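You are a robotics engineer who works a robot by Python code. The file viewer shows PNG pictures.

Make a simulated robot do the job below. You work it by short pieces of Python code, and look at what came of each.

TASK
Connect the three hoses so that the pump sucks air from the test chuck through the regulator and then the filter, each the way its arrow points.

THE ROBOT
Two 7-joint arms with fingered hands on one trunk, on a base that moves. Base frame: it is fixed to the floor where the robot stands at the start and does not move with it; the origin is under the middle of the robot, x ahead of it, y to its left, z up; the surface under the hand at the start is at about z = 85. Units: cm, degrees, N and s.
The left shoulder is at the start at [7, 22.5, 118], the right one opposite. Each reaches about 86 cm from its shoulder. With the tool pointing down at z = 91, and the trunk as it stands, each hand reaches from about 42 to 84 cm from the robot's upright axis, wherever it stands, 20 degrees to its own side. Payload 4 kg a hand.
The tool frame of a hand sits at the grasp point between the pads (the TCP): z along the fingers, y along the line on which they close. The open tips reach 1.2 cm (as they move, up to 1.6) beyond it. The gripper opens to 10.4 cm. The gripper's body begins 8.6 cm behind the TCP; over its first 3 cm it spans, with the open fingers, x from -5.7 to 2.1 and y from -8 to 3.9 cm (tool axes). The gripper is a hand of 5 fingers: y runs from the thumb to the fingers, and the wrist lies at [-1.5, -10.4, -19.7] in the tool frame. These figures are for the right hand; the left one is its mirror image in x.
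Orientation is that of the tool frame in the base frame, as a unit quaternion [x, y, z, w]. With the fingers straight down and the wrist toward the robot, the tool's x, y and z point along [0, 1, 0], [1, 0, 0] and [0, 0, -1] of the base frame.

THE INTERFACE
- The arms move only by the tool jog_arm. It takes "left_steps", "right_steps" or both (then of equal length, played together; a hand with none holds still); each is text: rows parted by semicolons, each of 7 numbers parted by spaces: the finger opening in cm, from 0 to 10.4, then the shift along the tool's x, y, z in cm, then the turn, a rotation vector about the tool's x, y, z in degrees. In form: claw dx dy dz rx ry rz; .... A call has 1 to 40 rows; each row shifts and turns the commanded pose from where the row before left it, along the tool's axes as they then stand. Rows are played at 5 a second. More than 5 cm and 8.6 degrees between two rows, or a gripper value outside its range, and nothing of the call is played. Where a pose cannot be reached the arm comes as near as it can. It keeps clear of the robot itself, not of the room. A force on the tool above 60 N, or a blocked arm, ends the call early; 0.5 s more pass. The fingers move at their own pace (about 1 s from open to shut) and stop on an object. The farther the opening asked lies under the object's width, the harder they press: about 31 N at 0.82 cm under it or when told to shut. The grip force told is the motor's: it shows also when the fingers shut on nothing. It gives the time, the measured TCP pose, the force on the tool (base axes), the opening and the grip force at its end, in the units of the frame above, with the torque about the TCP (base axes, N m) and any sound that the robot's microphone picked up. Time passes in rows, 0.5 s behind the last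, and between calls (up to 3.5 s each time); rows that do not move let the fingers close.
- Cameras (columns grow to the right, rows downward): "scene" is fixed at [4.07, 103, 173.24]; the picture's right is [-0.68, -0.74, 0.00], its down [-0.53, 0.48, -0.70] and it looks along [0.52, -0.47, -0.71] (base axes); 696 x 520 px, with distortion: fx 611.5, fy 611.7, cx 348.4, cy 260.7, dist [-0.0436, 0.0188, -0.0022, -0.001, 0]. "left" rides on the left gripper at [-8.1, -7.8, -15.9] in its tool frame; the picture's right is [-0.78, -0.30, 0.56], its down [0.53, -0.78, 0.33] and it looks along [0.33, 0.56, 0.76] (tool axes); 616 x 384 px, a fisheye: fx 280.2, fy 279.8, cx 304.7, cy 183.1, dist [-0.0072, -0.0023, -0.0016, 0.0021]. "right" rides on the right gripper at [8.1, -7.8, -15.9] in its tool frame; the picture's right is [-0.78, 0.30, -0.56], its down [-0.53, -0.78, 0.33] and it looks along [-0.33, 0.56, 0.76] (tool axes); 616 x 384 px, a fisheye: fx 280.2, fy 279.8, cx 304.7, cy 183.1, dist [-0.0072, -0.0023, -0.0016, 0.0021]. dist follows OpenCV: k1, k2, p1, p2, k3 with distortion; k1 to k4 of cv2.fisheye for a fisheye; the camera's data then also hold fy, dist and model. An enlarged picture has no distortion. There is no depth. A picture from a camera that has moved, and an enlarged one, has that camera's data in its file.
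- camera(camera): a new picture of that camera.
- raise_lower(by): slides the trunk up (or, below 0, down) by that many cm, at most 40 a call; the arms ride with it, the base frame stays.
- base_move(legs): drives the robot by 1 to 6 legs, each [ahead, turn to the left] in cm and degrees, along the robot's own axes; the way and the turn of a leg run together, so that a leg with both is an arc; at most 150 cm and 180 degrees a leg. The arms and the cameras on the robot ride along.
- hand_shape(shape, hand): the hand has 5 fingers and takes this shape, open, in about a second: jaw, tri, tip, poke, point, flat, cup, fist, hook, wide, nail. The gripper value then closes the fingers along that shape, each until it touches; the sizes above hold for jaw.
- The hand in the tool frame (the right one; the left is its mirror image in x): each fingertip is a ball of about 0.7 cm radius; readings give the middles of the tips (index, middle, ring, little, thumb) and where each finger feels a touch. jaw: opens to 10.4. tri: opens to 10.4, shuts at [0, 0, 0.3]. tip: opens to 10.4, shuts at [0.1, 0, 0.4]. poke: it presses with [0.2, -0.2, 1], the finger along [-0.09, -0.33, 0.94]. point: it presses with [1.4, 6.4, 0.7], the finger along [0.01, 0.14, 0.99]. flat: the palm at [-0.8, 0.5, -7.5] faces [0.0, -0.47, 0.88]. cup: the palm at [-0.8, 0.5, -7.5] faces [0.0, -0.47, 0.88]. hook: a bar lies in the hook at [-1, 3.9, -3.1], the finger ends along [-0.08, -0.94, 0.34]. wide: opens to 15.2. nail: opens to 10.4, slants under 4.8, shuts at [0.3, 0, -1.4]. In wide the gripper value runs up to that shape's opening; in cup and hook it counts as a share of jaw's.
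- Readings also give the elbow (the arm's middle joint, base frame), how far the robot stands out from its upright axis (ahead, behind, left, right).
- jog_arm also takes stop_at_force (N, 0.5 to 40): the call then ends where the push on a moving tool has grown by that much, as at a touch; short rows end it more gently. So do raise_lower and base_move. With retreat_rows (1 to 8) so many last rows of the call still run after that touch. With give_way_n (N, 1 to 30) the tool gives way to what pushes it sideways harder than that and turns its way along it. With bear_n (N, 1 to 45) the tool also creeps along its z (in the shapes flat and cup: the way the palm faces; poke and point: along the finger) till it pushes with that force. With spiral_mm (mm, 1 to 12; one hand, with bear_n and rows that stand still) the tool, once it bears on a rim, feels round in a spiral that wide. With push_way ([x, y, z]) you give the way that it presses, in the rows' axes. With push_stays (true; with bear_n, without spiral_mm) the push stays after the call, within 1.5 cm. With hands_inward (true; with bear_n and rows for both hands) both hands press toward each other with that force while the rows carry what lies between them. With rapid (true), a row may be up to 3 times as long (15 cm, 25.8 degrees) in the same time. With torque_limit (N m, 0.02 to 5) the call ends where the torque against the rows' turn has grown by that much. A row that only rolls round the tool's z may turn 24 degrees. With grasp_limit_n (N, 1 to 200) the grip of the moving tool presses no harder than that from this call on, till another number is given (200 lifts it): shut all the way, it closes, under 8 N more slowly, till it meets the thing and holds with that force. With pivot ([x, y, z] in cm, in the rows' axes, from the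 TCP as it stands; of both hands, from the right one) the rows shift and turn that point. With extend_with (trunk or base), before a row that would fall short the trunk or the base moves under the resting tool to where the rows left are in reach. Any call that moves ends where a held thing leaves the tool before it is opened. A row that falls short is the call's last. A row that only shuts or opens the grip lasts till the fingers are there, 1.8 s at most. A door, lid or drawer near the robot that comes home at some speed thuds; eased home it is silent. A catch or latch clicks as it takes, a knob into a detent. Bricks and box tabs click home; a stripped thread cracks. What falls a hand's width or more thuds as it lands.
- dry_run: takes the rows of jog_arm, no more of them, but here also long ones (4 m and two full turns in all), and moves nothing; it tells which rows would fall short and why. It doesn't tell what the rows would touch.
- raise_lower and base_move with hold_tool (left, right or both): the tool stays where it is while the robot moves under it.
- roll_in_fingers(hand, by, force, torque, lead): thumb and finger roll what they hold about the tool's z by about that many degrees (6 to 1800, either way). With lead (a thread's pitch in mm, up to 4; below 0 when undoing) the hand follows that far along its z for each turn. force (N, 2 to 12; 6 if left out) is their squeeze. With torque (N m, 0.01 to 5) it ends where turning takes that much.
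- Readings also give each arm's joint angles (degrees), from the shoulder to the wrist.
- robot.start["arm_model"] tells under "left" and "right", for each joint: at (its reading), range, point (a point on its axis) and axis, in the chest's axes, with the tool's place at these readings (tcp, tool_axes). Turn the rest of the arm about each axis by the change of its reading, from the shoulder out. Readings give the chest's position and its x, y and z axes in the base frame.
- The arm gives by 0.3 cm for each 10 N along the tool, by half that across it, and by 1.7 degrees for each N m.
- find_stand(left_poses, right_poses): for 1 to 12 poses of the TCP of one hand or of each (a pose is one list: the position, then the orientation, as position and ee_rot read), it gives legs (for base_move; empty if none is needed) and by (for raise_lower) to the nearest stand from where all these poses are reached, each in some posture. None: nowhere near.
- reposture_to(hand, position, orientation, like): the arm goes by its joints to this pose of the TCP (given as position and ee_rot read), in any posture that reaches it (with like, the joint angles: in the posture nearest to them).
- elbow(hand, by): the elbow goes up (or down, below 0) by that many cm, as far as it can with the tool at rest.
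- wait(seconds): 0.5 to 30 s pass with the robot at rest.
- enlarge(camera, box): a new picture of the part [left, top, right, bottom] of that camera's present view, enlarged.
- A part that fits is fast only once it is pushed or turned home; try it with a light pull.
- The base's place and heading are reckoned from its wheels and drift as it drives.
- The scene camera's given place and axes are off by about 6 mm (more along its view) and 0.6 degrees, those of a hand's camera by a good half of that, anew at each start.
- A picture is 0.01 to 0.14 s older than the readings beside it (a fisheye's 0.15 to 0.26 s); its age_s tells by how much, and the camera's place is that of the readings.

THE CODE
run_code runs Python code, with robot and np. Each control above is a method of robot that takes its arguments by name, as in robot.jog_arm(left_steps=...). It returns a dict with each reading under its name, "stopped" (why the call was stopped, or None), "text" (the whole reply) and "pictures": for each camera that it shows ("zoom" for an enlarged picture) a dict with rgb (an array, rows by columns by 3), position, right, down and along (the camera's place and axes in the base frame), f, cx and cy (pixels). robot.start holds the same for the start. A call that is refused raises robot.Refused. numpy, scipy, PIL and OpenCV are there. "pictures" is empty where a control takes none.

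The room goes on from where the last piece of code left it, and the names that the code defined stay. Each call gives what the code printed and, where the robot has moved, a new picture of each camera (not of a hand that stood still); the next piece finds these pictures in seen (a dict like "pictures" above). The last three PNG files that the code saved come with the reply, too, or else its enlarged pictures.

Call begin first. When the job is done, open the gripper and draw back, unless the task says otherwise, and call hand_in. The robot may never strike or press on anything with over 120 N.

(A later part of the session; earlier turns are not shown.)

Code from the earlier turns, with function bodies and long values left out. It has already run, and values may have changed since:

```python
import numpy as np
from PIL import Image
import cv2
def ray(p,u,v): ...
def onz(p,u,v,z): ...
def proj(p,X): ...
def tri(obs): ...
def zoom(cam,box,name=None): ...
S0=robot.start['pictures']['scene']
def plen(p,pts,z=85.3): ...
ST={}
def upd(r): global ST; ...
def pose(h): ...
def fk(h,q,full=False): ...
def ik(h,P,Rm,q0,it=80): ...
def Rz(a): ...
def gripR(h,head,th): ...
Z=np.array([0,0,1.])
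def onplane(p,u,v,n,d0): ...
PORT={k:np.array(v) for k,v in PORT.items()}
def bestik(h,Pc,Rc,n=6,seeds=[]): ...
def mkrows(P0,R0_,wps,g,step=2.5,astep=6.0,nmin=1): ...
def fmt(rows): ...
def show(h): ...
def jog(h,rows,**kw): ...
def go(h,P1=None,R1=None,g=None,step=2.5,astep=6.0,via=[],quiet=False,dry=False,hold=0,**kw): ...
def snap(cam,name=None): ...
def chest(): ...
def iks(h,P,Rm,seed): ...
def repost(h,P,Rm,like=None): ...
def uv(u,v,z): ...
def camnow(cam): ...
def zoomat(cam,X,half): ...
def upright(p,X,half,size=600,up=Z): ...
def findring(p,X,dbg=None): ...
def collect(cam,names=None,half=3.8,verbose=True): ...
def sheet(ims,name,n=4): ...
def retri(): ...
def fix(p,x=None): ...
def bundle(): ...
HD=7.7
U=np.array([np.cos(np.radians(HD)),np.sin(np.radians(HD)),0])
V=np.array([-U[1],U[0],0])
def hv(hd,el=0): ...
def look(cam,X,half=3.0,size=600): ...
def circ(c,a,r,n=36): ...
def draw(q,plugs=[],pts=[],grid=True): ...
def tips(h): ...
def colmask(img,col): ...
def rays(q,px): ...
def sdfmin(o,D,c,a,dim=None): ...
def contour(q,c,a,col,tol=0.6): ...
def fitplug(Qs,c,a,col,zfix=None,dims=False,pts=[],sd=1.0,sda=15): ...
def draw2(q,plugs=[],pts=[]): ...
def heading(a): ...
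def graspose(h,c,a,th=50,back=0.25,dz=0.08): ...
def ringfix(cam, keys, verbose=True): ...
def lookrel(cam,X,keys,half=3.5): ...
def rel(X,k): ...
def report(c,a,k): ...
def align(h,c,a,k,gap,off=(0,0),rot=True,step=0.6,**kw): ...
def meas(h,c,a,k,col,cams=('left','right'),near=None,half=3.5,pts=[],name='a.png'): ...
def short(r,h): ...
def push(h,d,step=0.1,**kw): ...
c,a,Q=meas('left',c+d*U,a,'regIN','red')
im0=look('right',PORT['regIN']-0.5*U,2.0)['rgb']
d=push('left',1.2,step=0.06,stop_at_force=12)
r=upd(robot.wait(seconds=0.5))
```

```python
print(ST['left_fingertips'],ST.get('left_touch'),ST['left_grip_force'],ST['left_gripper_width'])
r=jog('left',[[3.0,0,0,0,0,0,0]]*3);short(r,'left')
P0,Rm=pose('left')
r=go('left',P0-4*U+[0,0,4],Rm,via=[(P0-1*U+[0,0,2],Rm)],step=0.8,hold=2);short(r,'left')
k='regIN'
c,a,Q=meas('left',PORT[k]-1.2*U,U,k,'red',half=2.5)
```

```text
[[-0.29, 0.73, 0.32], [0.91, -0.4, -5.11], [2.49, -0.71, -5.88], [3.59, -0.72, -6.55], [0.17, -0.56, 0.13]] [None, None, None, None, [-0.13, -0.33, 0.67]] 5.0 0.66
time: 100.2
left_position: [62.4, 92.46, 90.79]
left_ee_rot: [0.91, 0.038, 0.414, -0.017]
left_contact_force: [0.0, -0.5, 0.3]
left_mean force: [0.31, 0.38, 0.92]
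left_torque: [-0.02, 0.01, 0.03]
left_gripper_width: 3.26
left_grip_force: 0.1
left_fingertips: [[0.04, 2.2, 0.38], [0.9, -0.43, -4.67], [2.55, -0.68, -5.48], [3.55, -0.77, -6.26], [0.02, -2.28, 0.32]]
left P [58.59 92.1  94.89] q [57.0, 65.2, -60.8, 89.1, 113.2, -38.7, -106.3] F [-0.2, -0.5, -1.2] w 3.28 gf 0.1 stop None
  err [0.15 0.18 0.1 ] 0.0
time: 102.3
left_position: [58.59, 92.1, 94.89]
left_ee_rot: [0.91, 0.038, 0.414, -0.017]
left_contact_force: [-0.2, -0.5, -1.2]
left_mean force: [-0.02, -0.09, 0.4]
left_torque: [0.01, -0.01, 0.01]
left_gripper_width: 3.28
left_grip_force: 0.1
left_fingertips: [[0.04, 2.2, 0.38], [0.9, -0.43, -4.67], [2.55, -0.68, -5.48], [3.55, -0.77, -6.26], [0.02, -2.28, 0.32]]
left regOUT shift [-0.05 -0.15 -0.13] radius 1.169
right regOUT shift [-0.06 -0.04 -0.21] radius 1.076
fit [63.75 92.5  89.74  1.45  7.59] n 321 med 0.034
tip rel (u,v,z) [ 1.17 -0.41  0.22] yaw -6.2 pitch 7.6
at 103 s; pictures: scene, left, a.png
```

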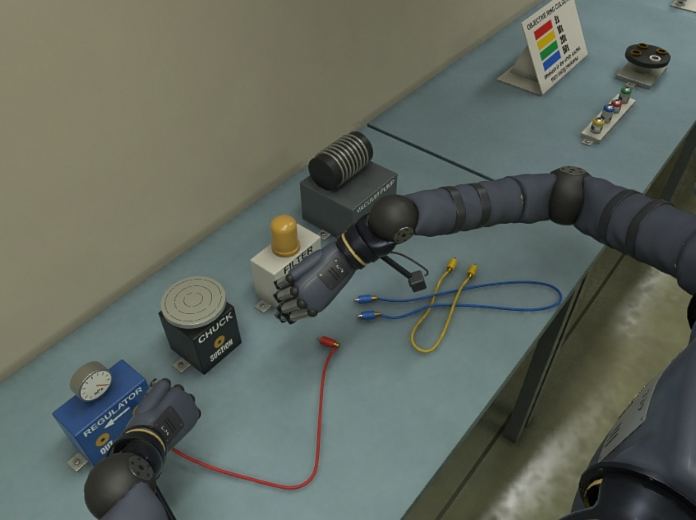

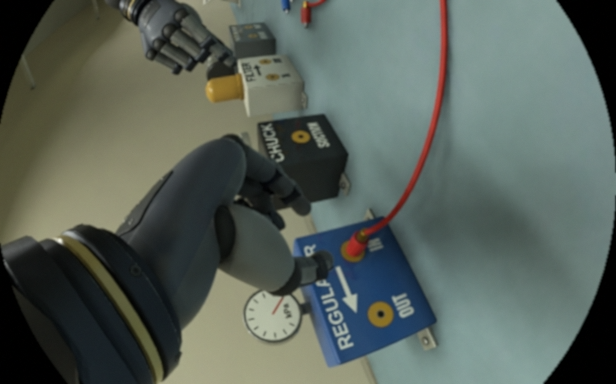

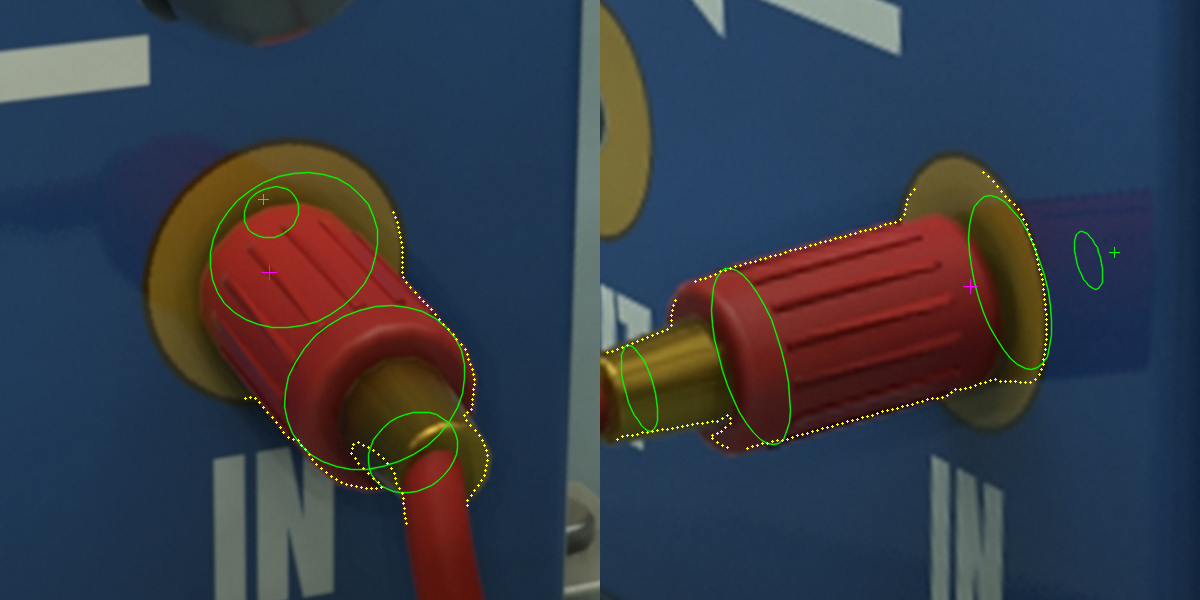

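```python
USEGOLD=True
def contour(q,c,a,col,tol=0.6):
    m,gold=colmask(q['rgb'],col)
    yy,xx=np.mgrid[:m.shape[0],:m.shape[1]]
    # gold counts only round the ferrule
    fm=np.zeros(m.shape,np.uint8)
    hull=cv2.convexHull(np.round(proj(q,np.vstack([circ(c-1.15*a,a,0.8),circ(c-2.5*a,a,0.7)]))).astype(np.int32));cv2.fillConvexPoly(fm,hull,1)
    m=(m|(gold&(fm>0))).astype(np.uint8);m=cv2.morphologyEx(m,cv2.MORPH_CLOSE,np.ones((5,5),np.uint8))
    cs,_=cv2.findContours(m,cv2.RETR_EXTERNAL,cv2.CHAIN_APPROX_NONE)
    px=np.vstack([k[::5,0] for k in cs if len(k)>60]).astype(float)
    px=px[(px.min(1)>3)&(px.max(1)<q['rgb'].shape[0]-4)]
    return px[np.abs(sdfmin(q['position'],rays(q,px),c,a))<tol]
c,a,Q=meas('left',PORT[k]-1.35*U-0.2*Z,hv(HD,7),k,'red',half=3.0)
print('front',rel(c+1.2*a,k))
Image.fromarray(look('scene',PORT[k]-1*U,4)['rgb']).save('b.png')
```

```text
left regOUT shift [-0.05 -0.15 -0.14] radius 1.169
right regOUT shift [-0.04 -0.05 -0.21] radius 1.074
fit [63.38 92.57 89.67  7.29  4.93] n 319 med 0.014
tip rel (u,v,z) [ 0.83 -0.06  0.04] yaw -0.4 pitch 4.9
front [-0.16 -0.06 -0.04]
at 103 s; pictures: scene, a.png, b.png
```

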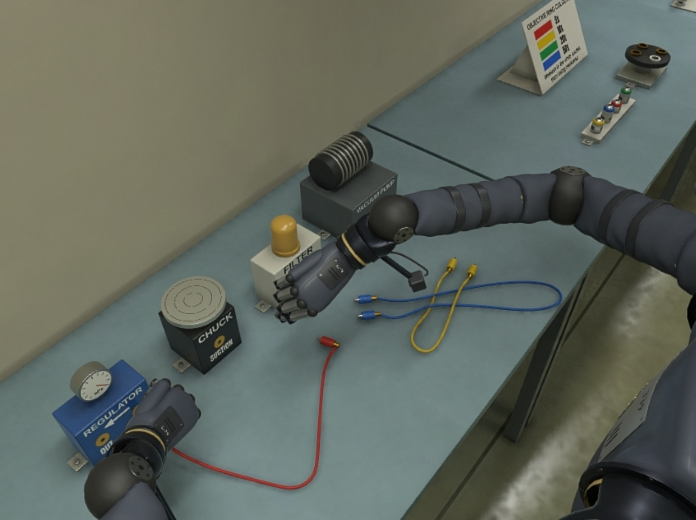

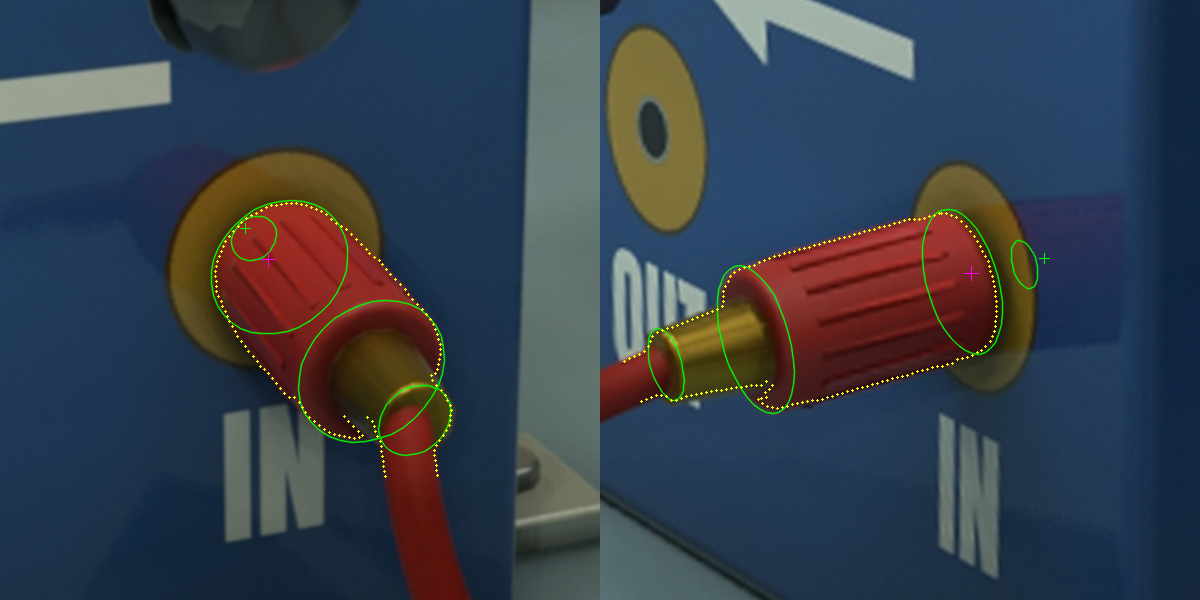

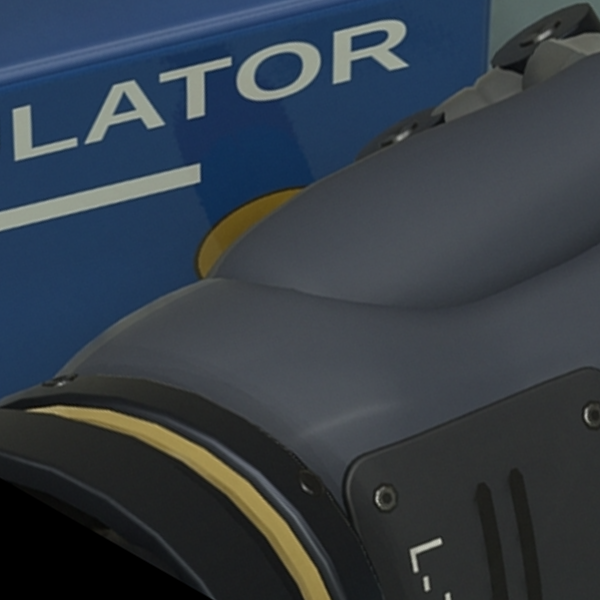

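```python
def heard(): return [l for l in ST['text'].split('\n') if 'heard' in l]
Rm=gripR('left',HD,50)
Pg=c-Q['left']['shift']-Rm@np.array([0.25,0.15,0.8])
go('left',Pg,Rm,via=[(Pg-0.5*U+[0,0,2],Rm)],step=0.7,hold=2)
jog('left',[[1.8,0,0,0,0,0,0]]*2)
r=jog('left',[[0,0,0,0,0,0,0]]*4,grasp_limit_n=7);short(r,'left')
r=jog('left',[[0,0,0,0,0,0,0]]*4,grasp_limit_n=14);short(r,'left')
sheet([look('right',PORT['regIN']-1*U,2.5)['rgb'],look('left',PORT['regIN']-1.5*U,3.0)['rgb']],'a.png',2)
```

```text
left P [62.59 92.8  89.96] q [55.5, 57.1, -61.9, 77.7, 113.6, -35.4, -112.5] F [-0.6, 0.2, 0.4] w 3.28 gf 0.1 stop None
  err [-0.05  0.04 -0.17] 0.28
time: 108.5
left_position: [62.72, 92.65, 90.0]
left_ee_rot: [0.905, 0.06, 0.42, -0.027]
left_contact_force: [-1.7, -0.5, 0.5]
left_mean force: [-0.73, 0.35, 0.41]
left_torque: [-0.02, 0.02, -0.01]
left_gripper_width: 1.25
left_grip_force: 6.9
left_fingertips: [[-0.06, 1.15, 0.45], [0.77, -0.32, -5.93], [2.51, -0.42, -6.46], [3.69, -0.65, -7.0], [-0.18, -1.25, 0.27]]
left_touch: [[-0.12, 0.77, 0.33], -, -, -, [0.01, -0.75, 0.33]]
time: 109.4
left_position: [62.75, 92.65, 89.98]
left_ee_rot: [0.905, 0.06, 0.42, -0.027]
left_contact_force: [-0.7, -0.7, 0.3]
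left_mean force: [-0.51, 0.39, 0.35]
left_torque: [0.02, -0.03, 0.01]
left_gripper_width: 1.3
left_grip_force: 14.4
left_fingertips: [[-0.19, 1.19, 0.35], [0.77, -0.32, -5.93], [2.51, -0.42, -6.46], [3.69, -0.65, -7.0], [-0.17, -1.2, 0.27]]
left_touch: [[-0.09, 0.72, 0.32], -, -, -, [0.06, -0.63, 0.14]]
at 109 s; pictures: scene, left, a.png
```

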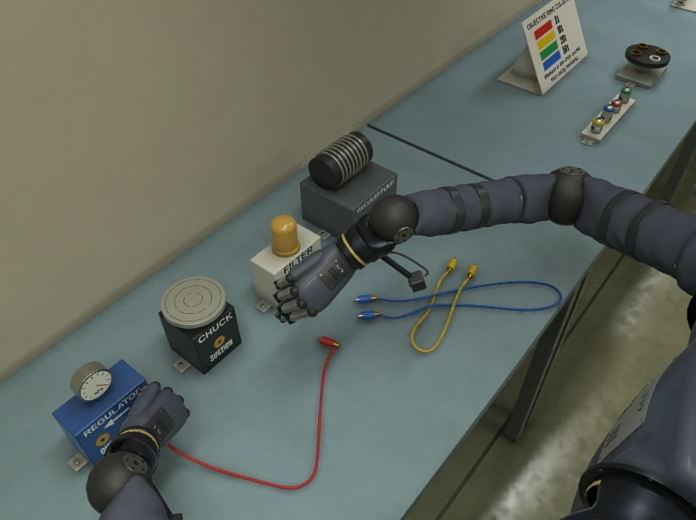

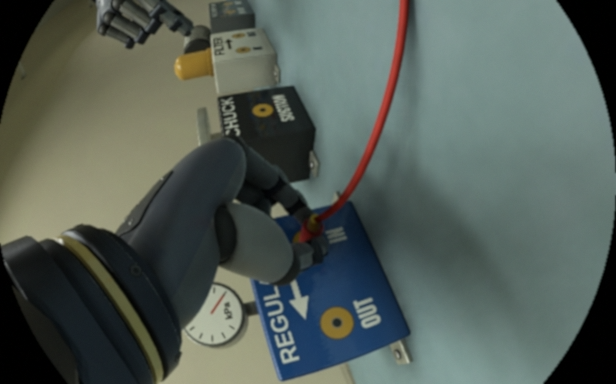

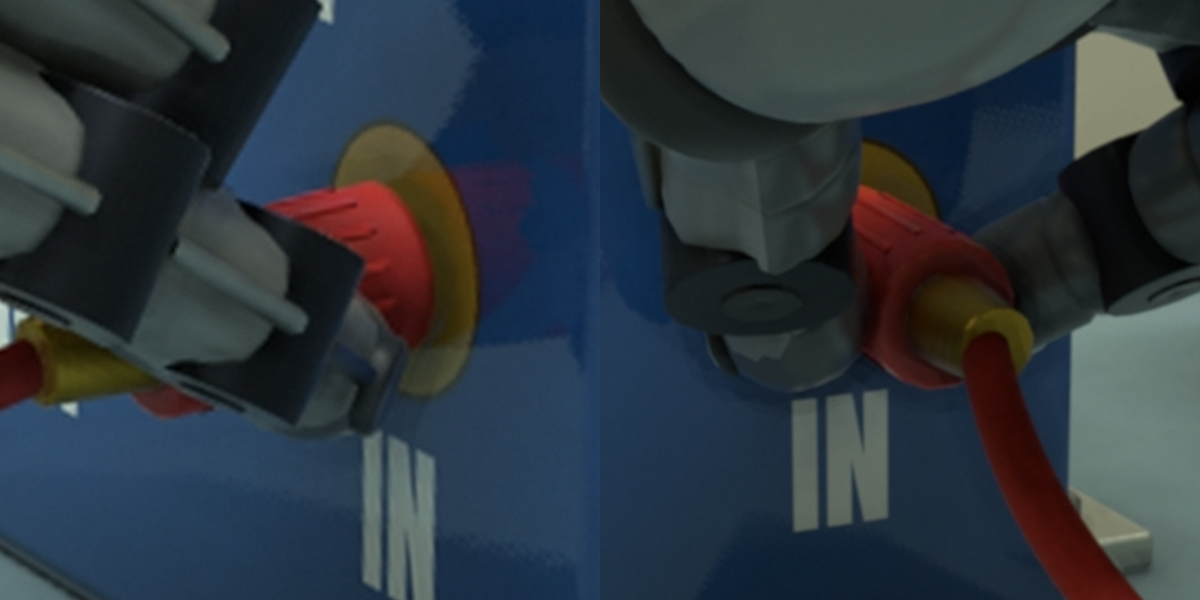

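```python
def tug(h,k,cam,nmax=8,Fmax=3.0):
    for i in range(nmax):
        P0,Rm=pose(h);go(h,P0-0.06*U,Rm,step=0.06,quiet=True,hold=4)
        F=np.array(ST[h+'_mean force']);print(i,'pull',round(F@U,2),F,ST[h+'_grip_force'],ST[h+'_gripper_width'],heard())
        if F@U>Fmax: break
    return look(cam,PORT[k]-0.5*U,2.0)['rgb']
d=push('left',0.8,step=0.05,stop_at_force=10)
im0=look('right',PORT['regIN']-0.5*U,2.0)['rgb']
im1=tug('left','regIN','right',8,2.5)
sheet([im0,im1],'a.png',2)
```

```text
moved [-0.02  0.16  0.05]
time: 112.9
left_position: [62.71, 92.81, 90.03]
left_ee_rot: [0.907, 0.058, 0.417, -0.027]
left_contact_force: [-4.1, 0.2, 0.5]
left_torque: [0.01, 0.02, -0.01]
left_gripper_width: 1.3
left_grip_force: 13.7
left_fingertips: [[-0.19, 1.19, 0.35], [0.77, -0.32, -5.93], [2.51, -0.42, -6.46], [3.69, -0.65, -7.0], [-0.17, -1.2, 0.27]]
left_touch: [[-0.1, 0.8, 0.21], -, -, -, [-0.14, -0.76, 0.21]]
stopped in row 15 (left hand): the force on the tool changed by as much as was asked; the commanded pose now lies on the row's line, as far along as the tool got
0 pull -4.11 [-4.13 -0.15 -0.19] 14.1 1.34 []
1 pull -2.83 [-2.8  -0.42 -0.09] 14.4 1.3 []
2 pull -3.23 [-3.16 -0.7  -0.16] 14.2 1.3 []
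3 pull -2.75 [-2.65 -0.94 -0.06] 13.7 1.3 []
4 pull -1.03 [-0.96 -0.56  0.25] 14.0 1.29 []
5 pull -1.25 [-1.17 -0.69  0.01] 14.0 1.09 []
6 pull 1.05 [0.98 0.62 0.65] 13.7 1.12 []
7 pull 2.78 [2.71 0.71 0.73] 13.8 1.11 []
at 124 s; pictures: scene, a.png
```

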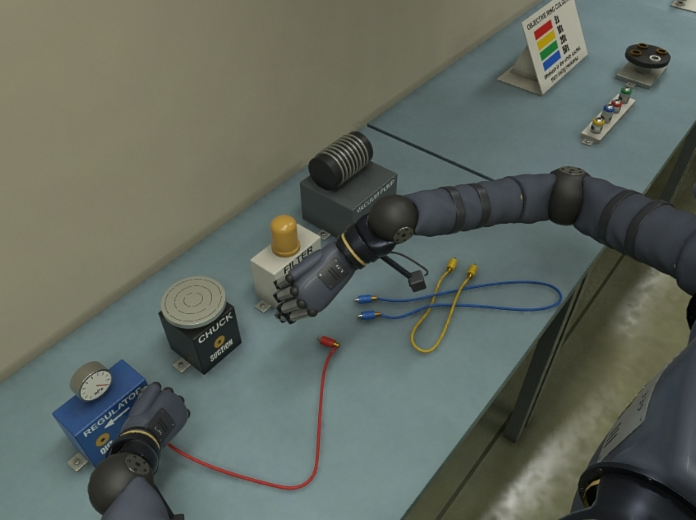

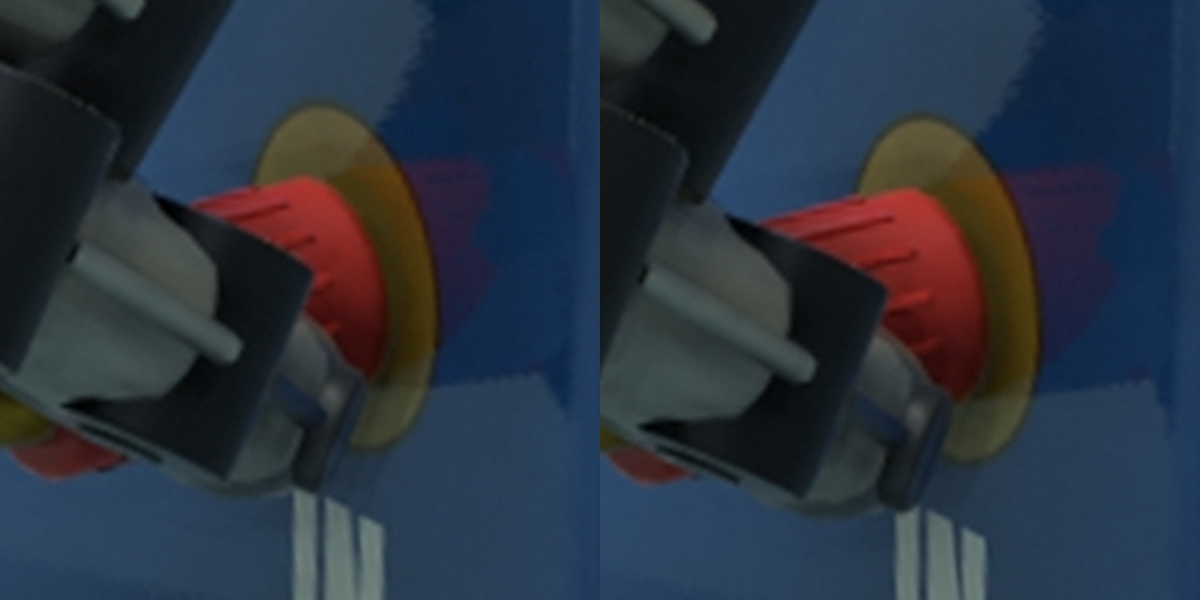

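```python
def release(h,back=4,up=5):
    P0,Rm=pose(h);go(h,P0+0.1*U,Rm,step=0.1,quiet=True)
    jog(h,[[3.0,0,0,0,0,0,0]]*3);hh=heard()
    P0,Rm=pose(h);go(h,P0-back*U+up*Z,Rm,via=[(P0-0.8*U+[0,0,2],Rm)],step=0.8,hold=1);print(hh,heard())
release('left',6,6)
S0['cam']='scene'
go('right',uv(60,38,98),gripR('right',20,45),hold=1)
X=onz(fix(S0),330,342,85.75);print(X)
upd(robot.wait(seconds=0.5))
Q={n:look(n,X,4) for n in('left','right','scene')}
sheet([q['rgb'] for q in Q.values() if q],'a.png',3)
```

```text
left P [56.56 91.92 96.04] q [56.2, 69.8, -61.3, 96.9, 107.9, -33.5, -98.0] F [-0.4, 0.1, 0.6] w 2.92 gf 0.0 stop None
  err [-0.11  0.    0.09] 0.11
[] []
right P [54.45 45.52 98.  ] q [65.2, 60.0, -68.0, 114.1, 90.9, -40.4, -73.3] F [-0.9, -0.6, 0.1] w 2.69 gf 0.1 stop None
  err [ 0.08 -0.18  0.  ] 0.18
[56.47 60.8  85.75]
at 131 s; pictures: scene, right, left, a.png
```

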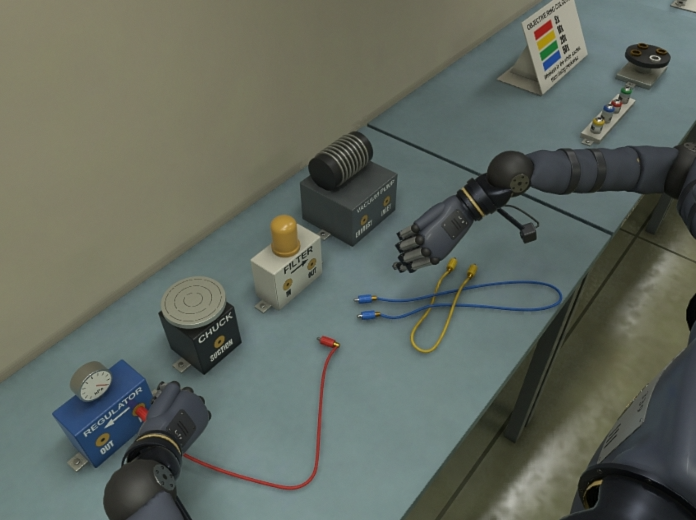

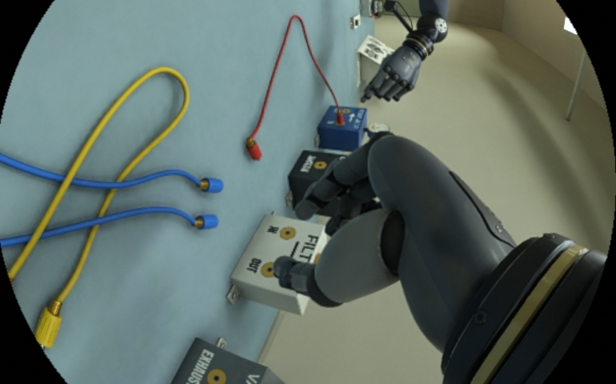

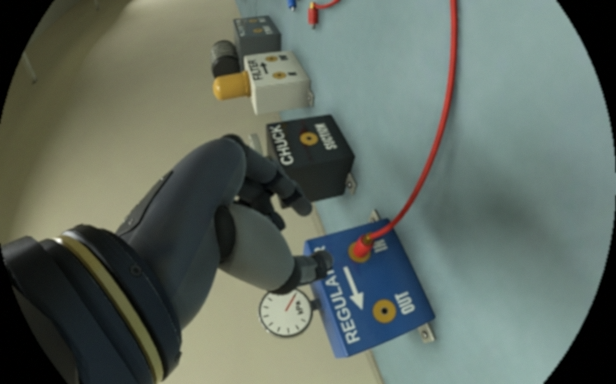

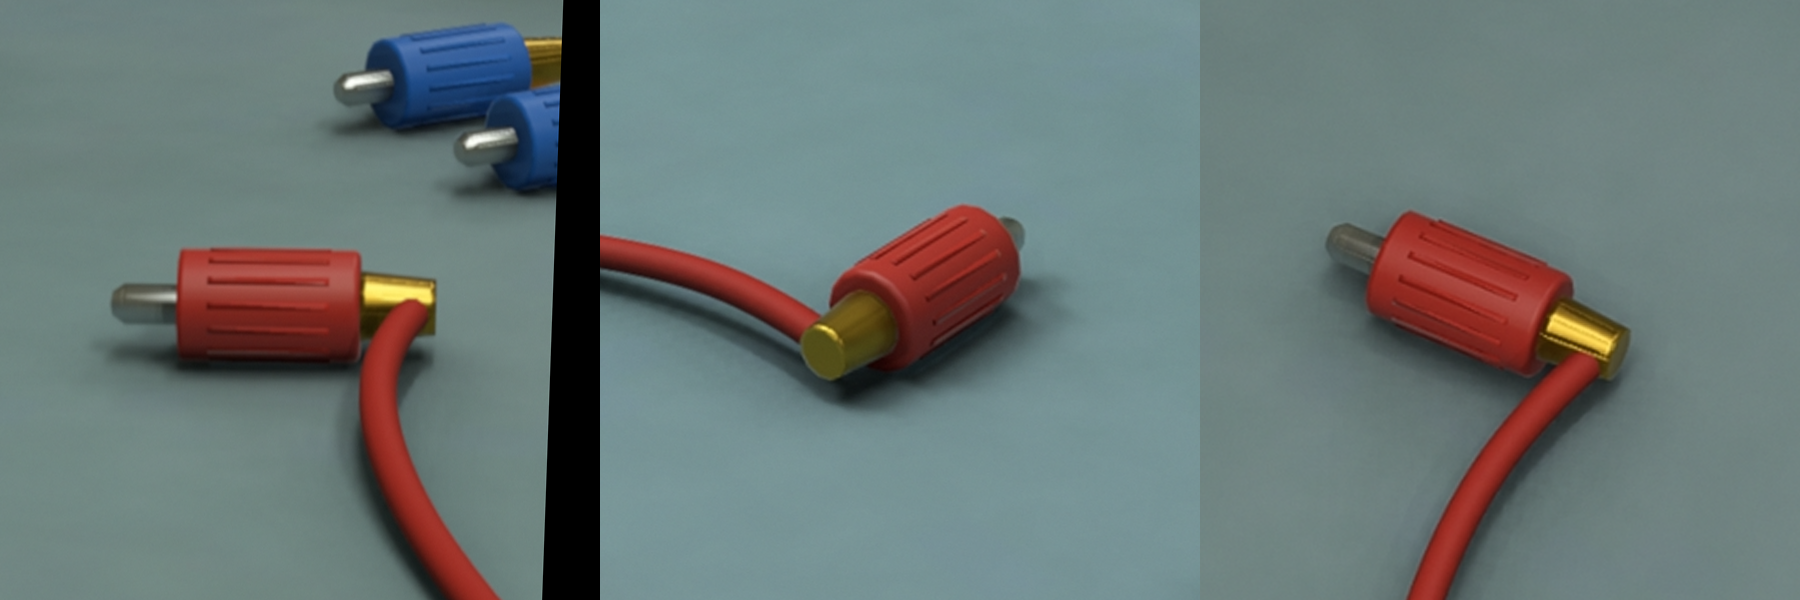

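```python
PPIN=2.12
A=onz(Q['scene'],1327-1200,238,85.75);B=onz(Q['scene'],1617-1200,353,85.75)
c,a=fitplug([Q['left'],Q['right']],(A+B)/2,(A-B)/np.linalg.norm(A-B),'red',zfix=85.72);print((A+B)/2,heading(A-B))
def hover(h,c,a,col,dz=2.3,back=0.2,th=50,g=2.6,via=[],cams=None):
    Pg,Rg=graspose(h,c,a,th,back,0.0)
    go(h,Pg+[0,0,dz],Rg,g=g,via=list(via)+[(Pg+[0,0,6],Rg)],step=1.8,astep=4,hold=2)
    upd(robot.wait(seconds=0.5))
    Q={n:look(n,c+[0,0,0.7],3.8) for n in (cams or (h,'scene'))};Q={n:q for n,q in Q.items() if q}
    c2,a2=fitplug([Q[h]],c,a,col,zfix=85.68,sd=0.3,sda=4)
    sheet([draw2(q,[(c2,a2)],tips(h)) for q in Q.values()],'a.png',len(Q));return c2,a2,Q
c1,a1,Q=hover('left',c,a,'red',back=0.15)
```

```text
fit [56.86 60.99 85.7  22.66  0.25] n 254 med 0.034
[56.78 61.05 85.75] 24.41953845598494
left P [56.34 60.98 88.43] q [48.2, 26.2, -68.7, 107.4, 11.2, -58.3, -11.3] F [-0.4, -0.3, 0.6] w 2.19 gf 0.0 stop None
  err [-0.15  0.18  0.21] 0.2
fit [57.13 60.97 85.68 23.24 -0.12] n 99 med 0.015
at 137 s; pictures: scene, left, a.png
```

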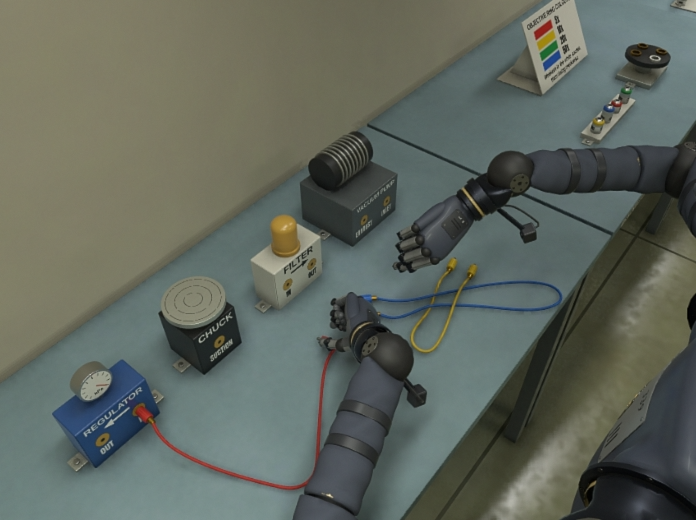

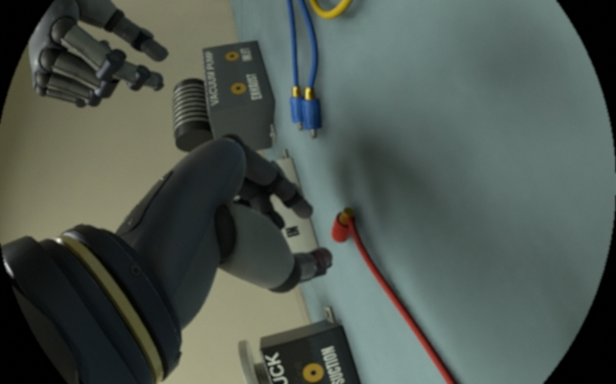

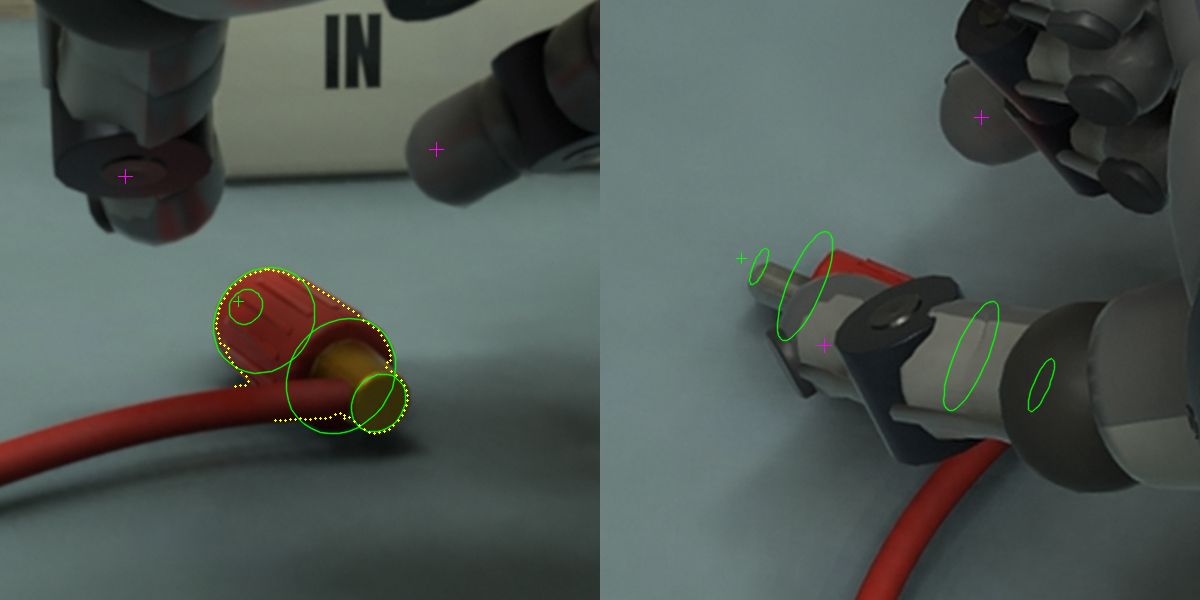

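```python
def touchdown(h,d,step=0.15,F=2.0):
    P,Rm=pose(h);r=go(h,P-d*Z,Rm,step=step,stop_at_force=F,quiet=True);print('down to',pose(h)[0],bool(r['stopped']),ST.get(h+'_touch'),ST[h+'_contact_force']);return r
def pinch(h,F=14):
    jog(h,[[1.8,0,0,0,0,0,0]]*2)
    touchdown(h,0.6,0.06,1.5)
    jog(h,[[0,0,0,0,0,0,0]]*4,grasp_limit_n=7)
    r=jog(h,[[0,0,0,0,0,0,0]]*3,grasp_limit_n=F);short(r,h)
P,Rm=pose('left');go('left',P-1.3*Z,Rm,step=0.4,quiet=True)
touchdown('left',1.3)
q0=[look(n,c1,3.5) for n in('left','scene')];im=[draw2(q,[],tips('left')) for q in q0]
pinch('left')
im+=[draw2(look(n,c1,3.5),[],tips('left')) for n in('left','scene')]
sheet(im,'a.png',2)
```

```text
down to [56.48 60.69 86.09] True [[-0.32, 2.2, 1.14], None, None, None, None] [1.0, -0.4, 1.3]
down to [56.49 60.7  86.1 ] True [[-0.15, 1.21, 0.83], None, None, None, [0.02, -0.57, 0.38]] [-0.4, 0.2, 1.6]
time: 144.2
left_position: [56.42, 60.92, 86.01]
left_ee_rot: [0.889, 0.178, 0.413, -0.084]
left_contact_force: [0.1, 0.2, -0.2]
left_mean force: [-0.22, 0.05, 0.57]
left_torque: [0.02, 0.0, -0.02]
left_gripper_width: 1.04
left_grip_force: 6.3
left_fingertips: [[0.01, 1.3, 0.43], [0.82, -0.34, -5.69], [2.45, -0.47, -6.37], [3.73, -0.6, -6.88], [0.02, -1.18, 0.28]]
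left_touch: [[-0.16, 0.86, 0.53], -, -, -, [0.05, -0.59, 0.27]]
at 144 s; pictures: scene, left, a.png
```

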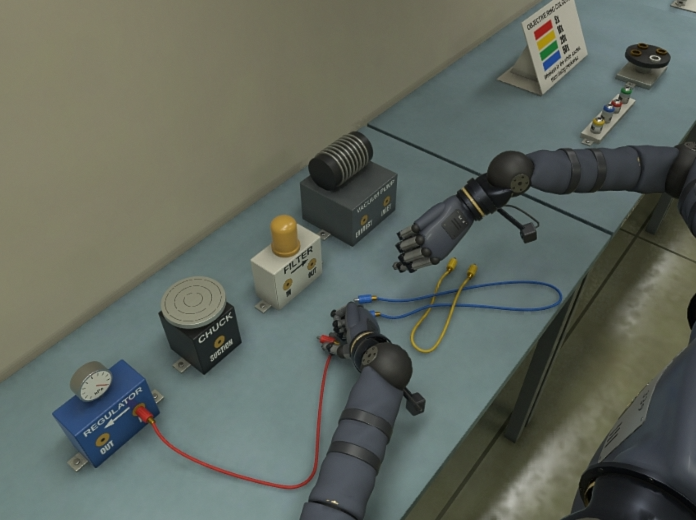

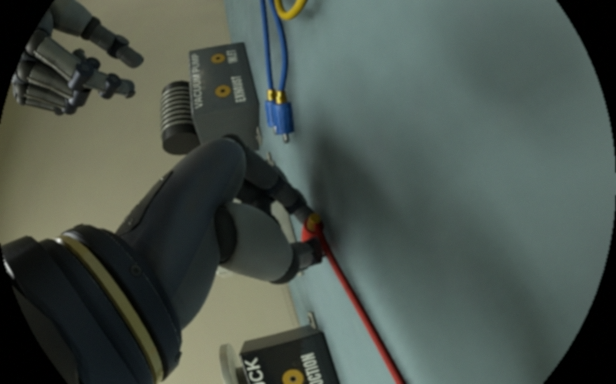

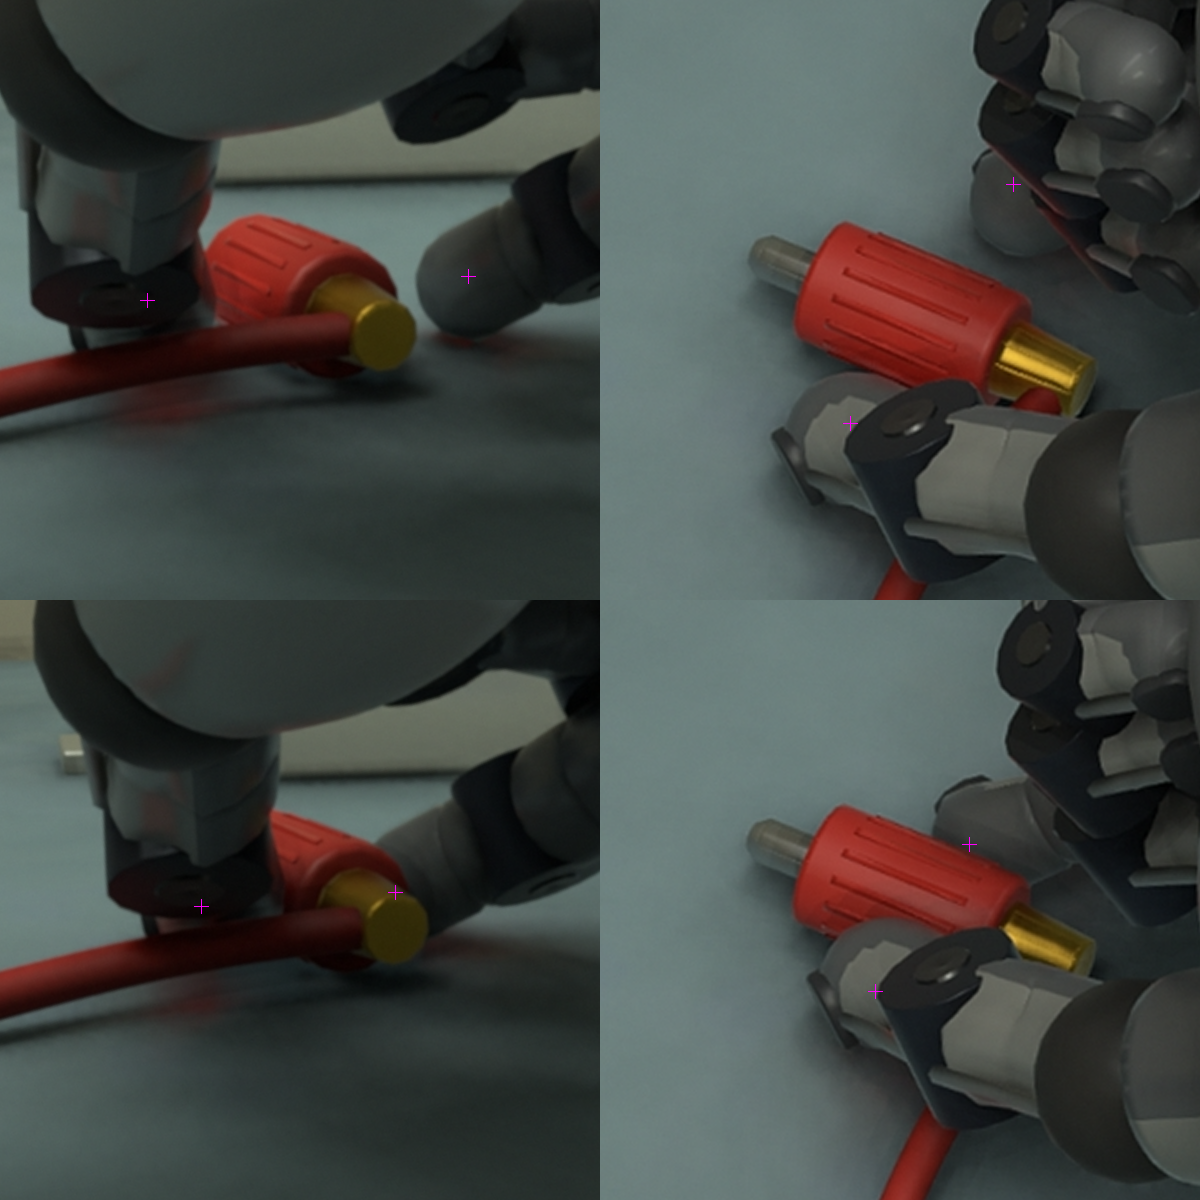

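```python
def ports_near(k): return [k]+sorted([n for n in PORT if n!=k],key=lambda n:np.linalg.norm(PORT[n]-PORT[k]))[:2]
P,Rm=pose('left');ct=np.array([0.1,0.15,0.7]);at=Rm.T@a1
go('left',P+[0,0,4],Rm,step=0.8)
k='chuck';Ri=gripR('left',HD,50)
go('left',PORT[k]-7.5*U-Ri@ct,Ri,via=[(P+[0,4,6],gripR('left',20,50))],step=1.5,astep=3,hold=2)
go('right',uv(68,43,97),gripR('right',20,45),hold=2)
P,Rm=pose('left');print(ST['left_fingertips'],ST.get('left_touch'))
c,a,Q=meas('left',P+Rm@ct,Rm@at,k,'red')
```

```text
left P [56.41 60.79 88.24] q [47.8, 26.0, -68.3, 107.2, 11.0, -58.2, -11.6] F [-0.2, -0.5, 0.2] w 0.02 gf 3.3 stop stopped in row 5 (left hand): the held thing left the tool; the commanded pose is now the measured one
  err [-0.01 -0.13 -1.77] 0.11
left P [58.86 75.29 90.25] q [60.2, 51.8, -75.0, 102.7, 58.0, -26.7, -49.0] F [-0.1, -1.0, -0.5] w 0.02 gf 14.0 stop None
  err [-0.01  0.03  0.05] 0.36
right P [61.35 51.62 97.08] q [67.8, 43.4, -68.9, 96.3, 88.8, -42.7, -76.0] F [-0.6, -0.1, -0.2] w 2.69 gf 0.1 stop None
  err [-0.28 -0.1   0.08] 0.18
[[-0.12, 0.36, 0.39], [0.89, -0.25, -5.83], [2.51, -0.36, -6.61], [3.68, -0.51, -7.08], [0.09, -0.43, 0.33]] [[-0.16, 0.86, 0.53], None, None, None, [0.05, -0.59, 0.27]]
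left chuck shift [-0.04 -0.08 -0.18] radius 1.168
right chuck shift [0.02 0.01 0.07] radius 1.13
Traceback (most recent call last):
  File "code30", line 9, in <module>
    c,a,Q=meas('left',P+Rm@ct,Rm@at,k,'red')
          ~~~~^^^^^^^^^^^^^^^^^^^^^^^^^^^^^^
  File "code19", line 12, in meas
    c,a=fitplug(list(Q.values()),c,a,col,sd=0.5,sda=6);report(c,a,k)
        ~~~~~~~^^^^^^^^^^^^^^^^^^^^^^^^^^^^^^^^^^^^^^^
  File "code13", line 33, in fitplug
    PX=[contour(q,x[:3],hv(*x[3:5]),col,tol) for q in Qs];Ds=[rays(q,p) for q,p in zip(Qs,PX)]
        ~~~~~~~^^^^^^^^^^^^^^^^^^^^^^^^^^^^^
  File "code24", line 11, in contour
    px=np.vstack([k[::5,0] for k in cs if len(k)>60]).astype(float)
       ~~~~~~~~~^^^^^^^^^^^^^^^^^^^^^^^^^^^^^^^^^^^^^
ValueError: need at least one array to concatenate
at 150 s; pictures: scene, right, left, 257_zoom.png, 258_zoom.png, 259_zoom.png
```

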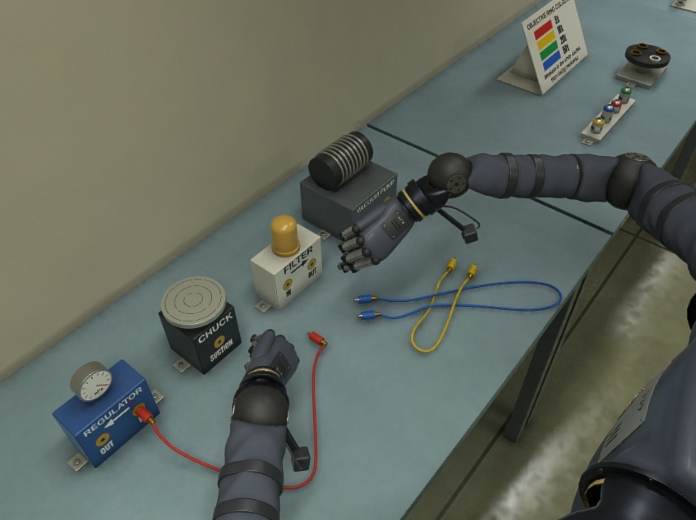

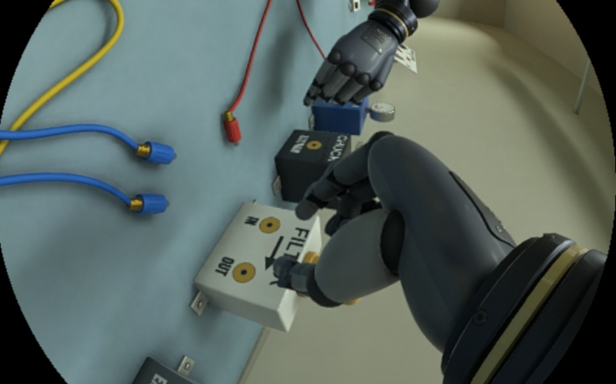

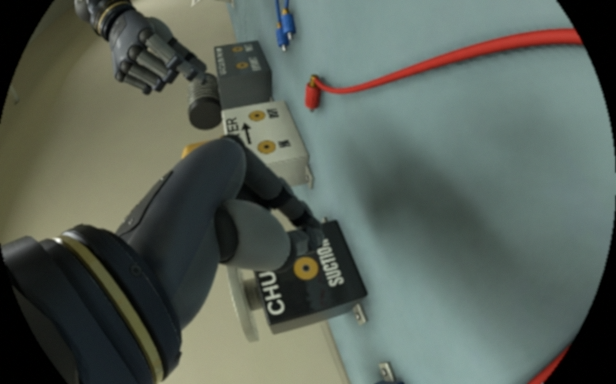

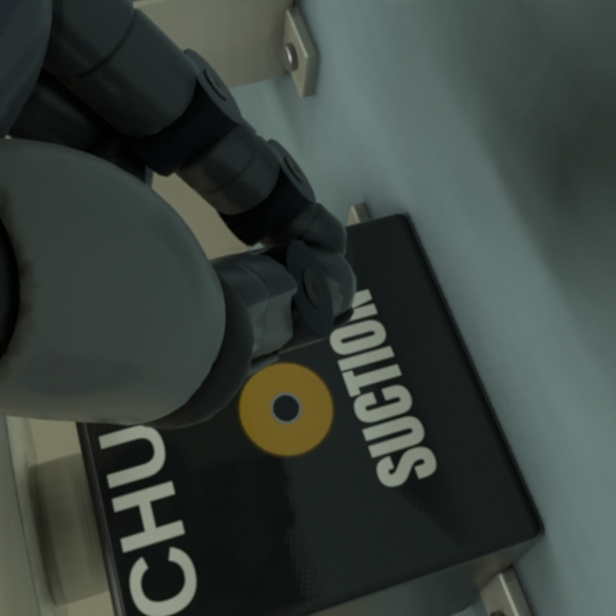

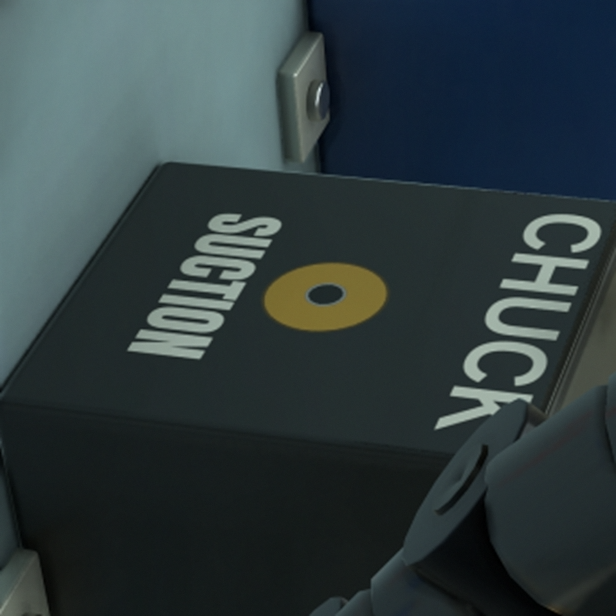

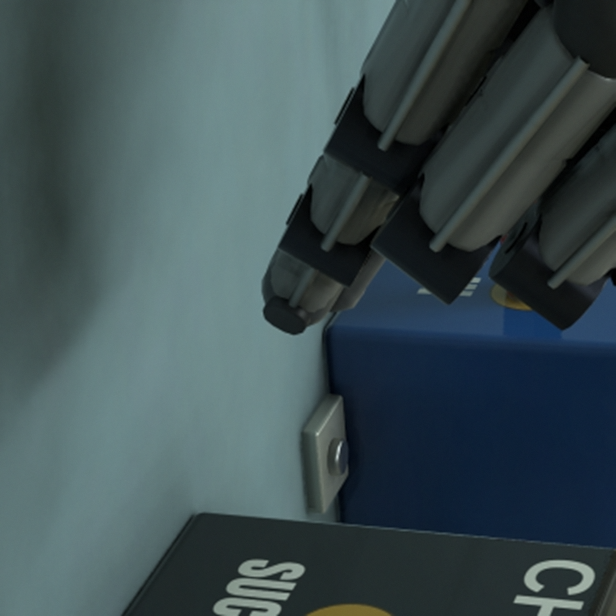

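```python
go('left',uv(62,72,100),gripR('left',HD,50),g=3.0,quiet=True)
X=uv(58,38,100);d=X-fix(S0)['position'];hd=heading(d)+90;print(hd)
ims=[]
for sh,th in(('tip',50),('tip',35),('tip',20),('nail',20)):
    if ST['right_shape']!=sh: upd(robot.hand_shape(shape=sh,hand='right'))
    go('right',X,gripR('right',hd,th),g=1.3,hold=3,quiet=True)
    q=look('scene',X+2*Z,6.5);im=q['rgb'].copy();f=hv(hd);s=np.cross(Z,f)
    for t in range(-2,4):
        p=np.round(proj(q,[X+t*f-9*Z,X+t*f+12*Z])).astype(int);cv2.line(im,tuple(p[0]),tuple(p[1]),(0,255,0) if t else (255,255,0),1)
    for T in tips('right'): cv2.drawMarker(im,tuple(int(x) for x in proj(q,T)[0]),(255,0,255),0,14,1)
    ims.append(im);print(ST['right_fingertips'])
sheet(ims,'a.png',2)
```

```text
39.38465262439402
[[0.13, 1.34, 0.37], [-1.0, -0.44, -4.71], [-2.46, -0.73, -5.52], [-3.51, -0.73, -6.27], [-0.02, -1.38, 0.29]]
[[0.13, 1.34, 0.37], [-1.0, -0.44, -4.71], [-2.46, -0.73, -5.52], [-3.51, -0.73, -6.27], [-0.02, -1.38, 0.29]]
[[0.13, 1.34, 0.37], [-1.0, -0.44, -4.71], [-2.46, -0.73, -5.52], [-3.51, -0.73, -6.27], [-0.02, -1.38, 0.29]]
[[0.3, 1.48, -1.29], [-1.0, -0.44, -4.71], [-2.46, -0.73, -5.52], [-3.51, -0.73, -6.27], [0.27, -1.7, -1.56]]
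at 159 s; pictures: scene, right, left, a.png
```

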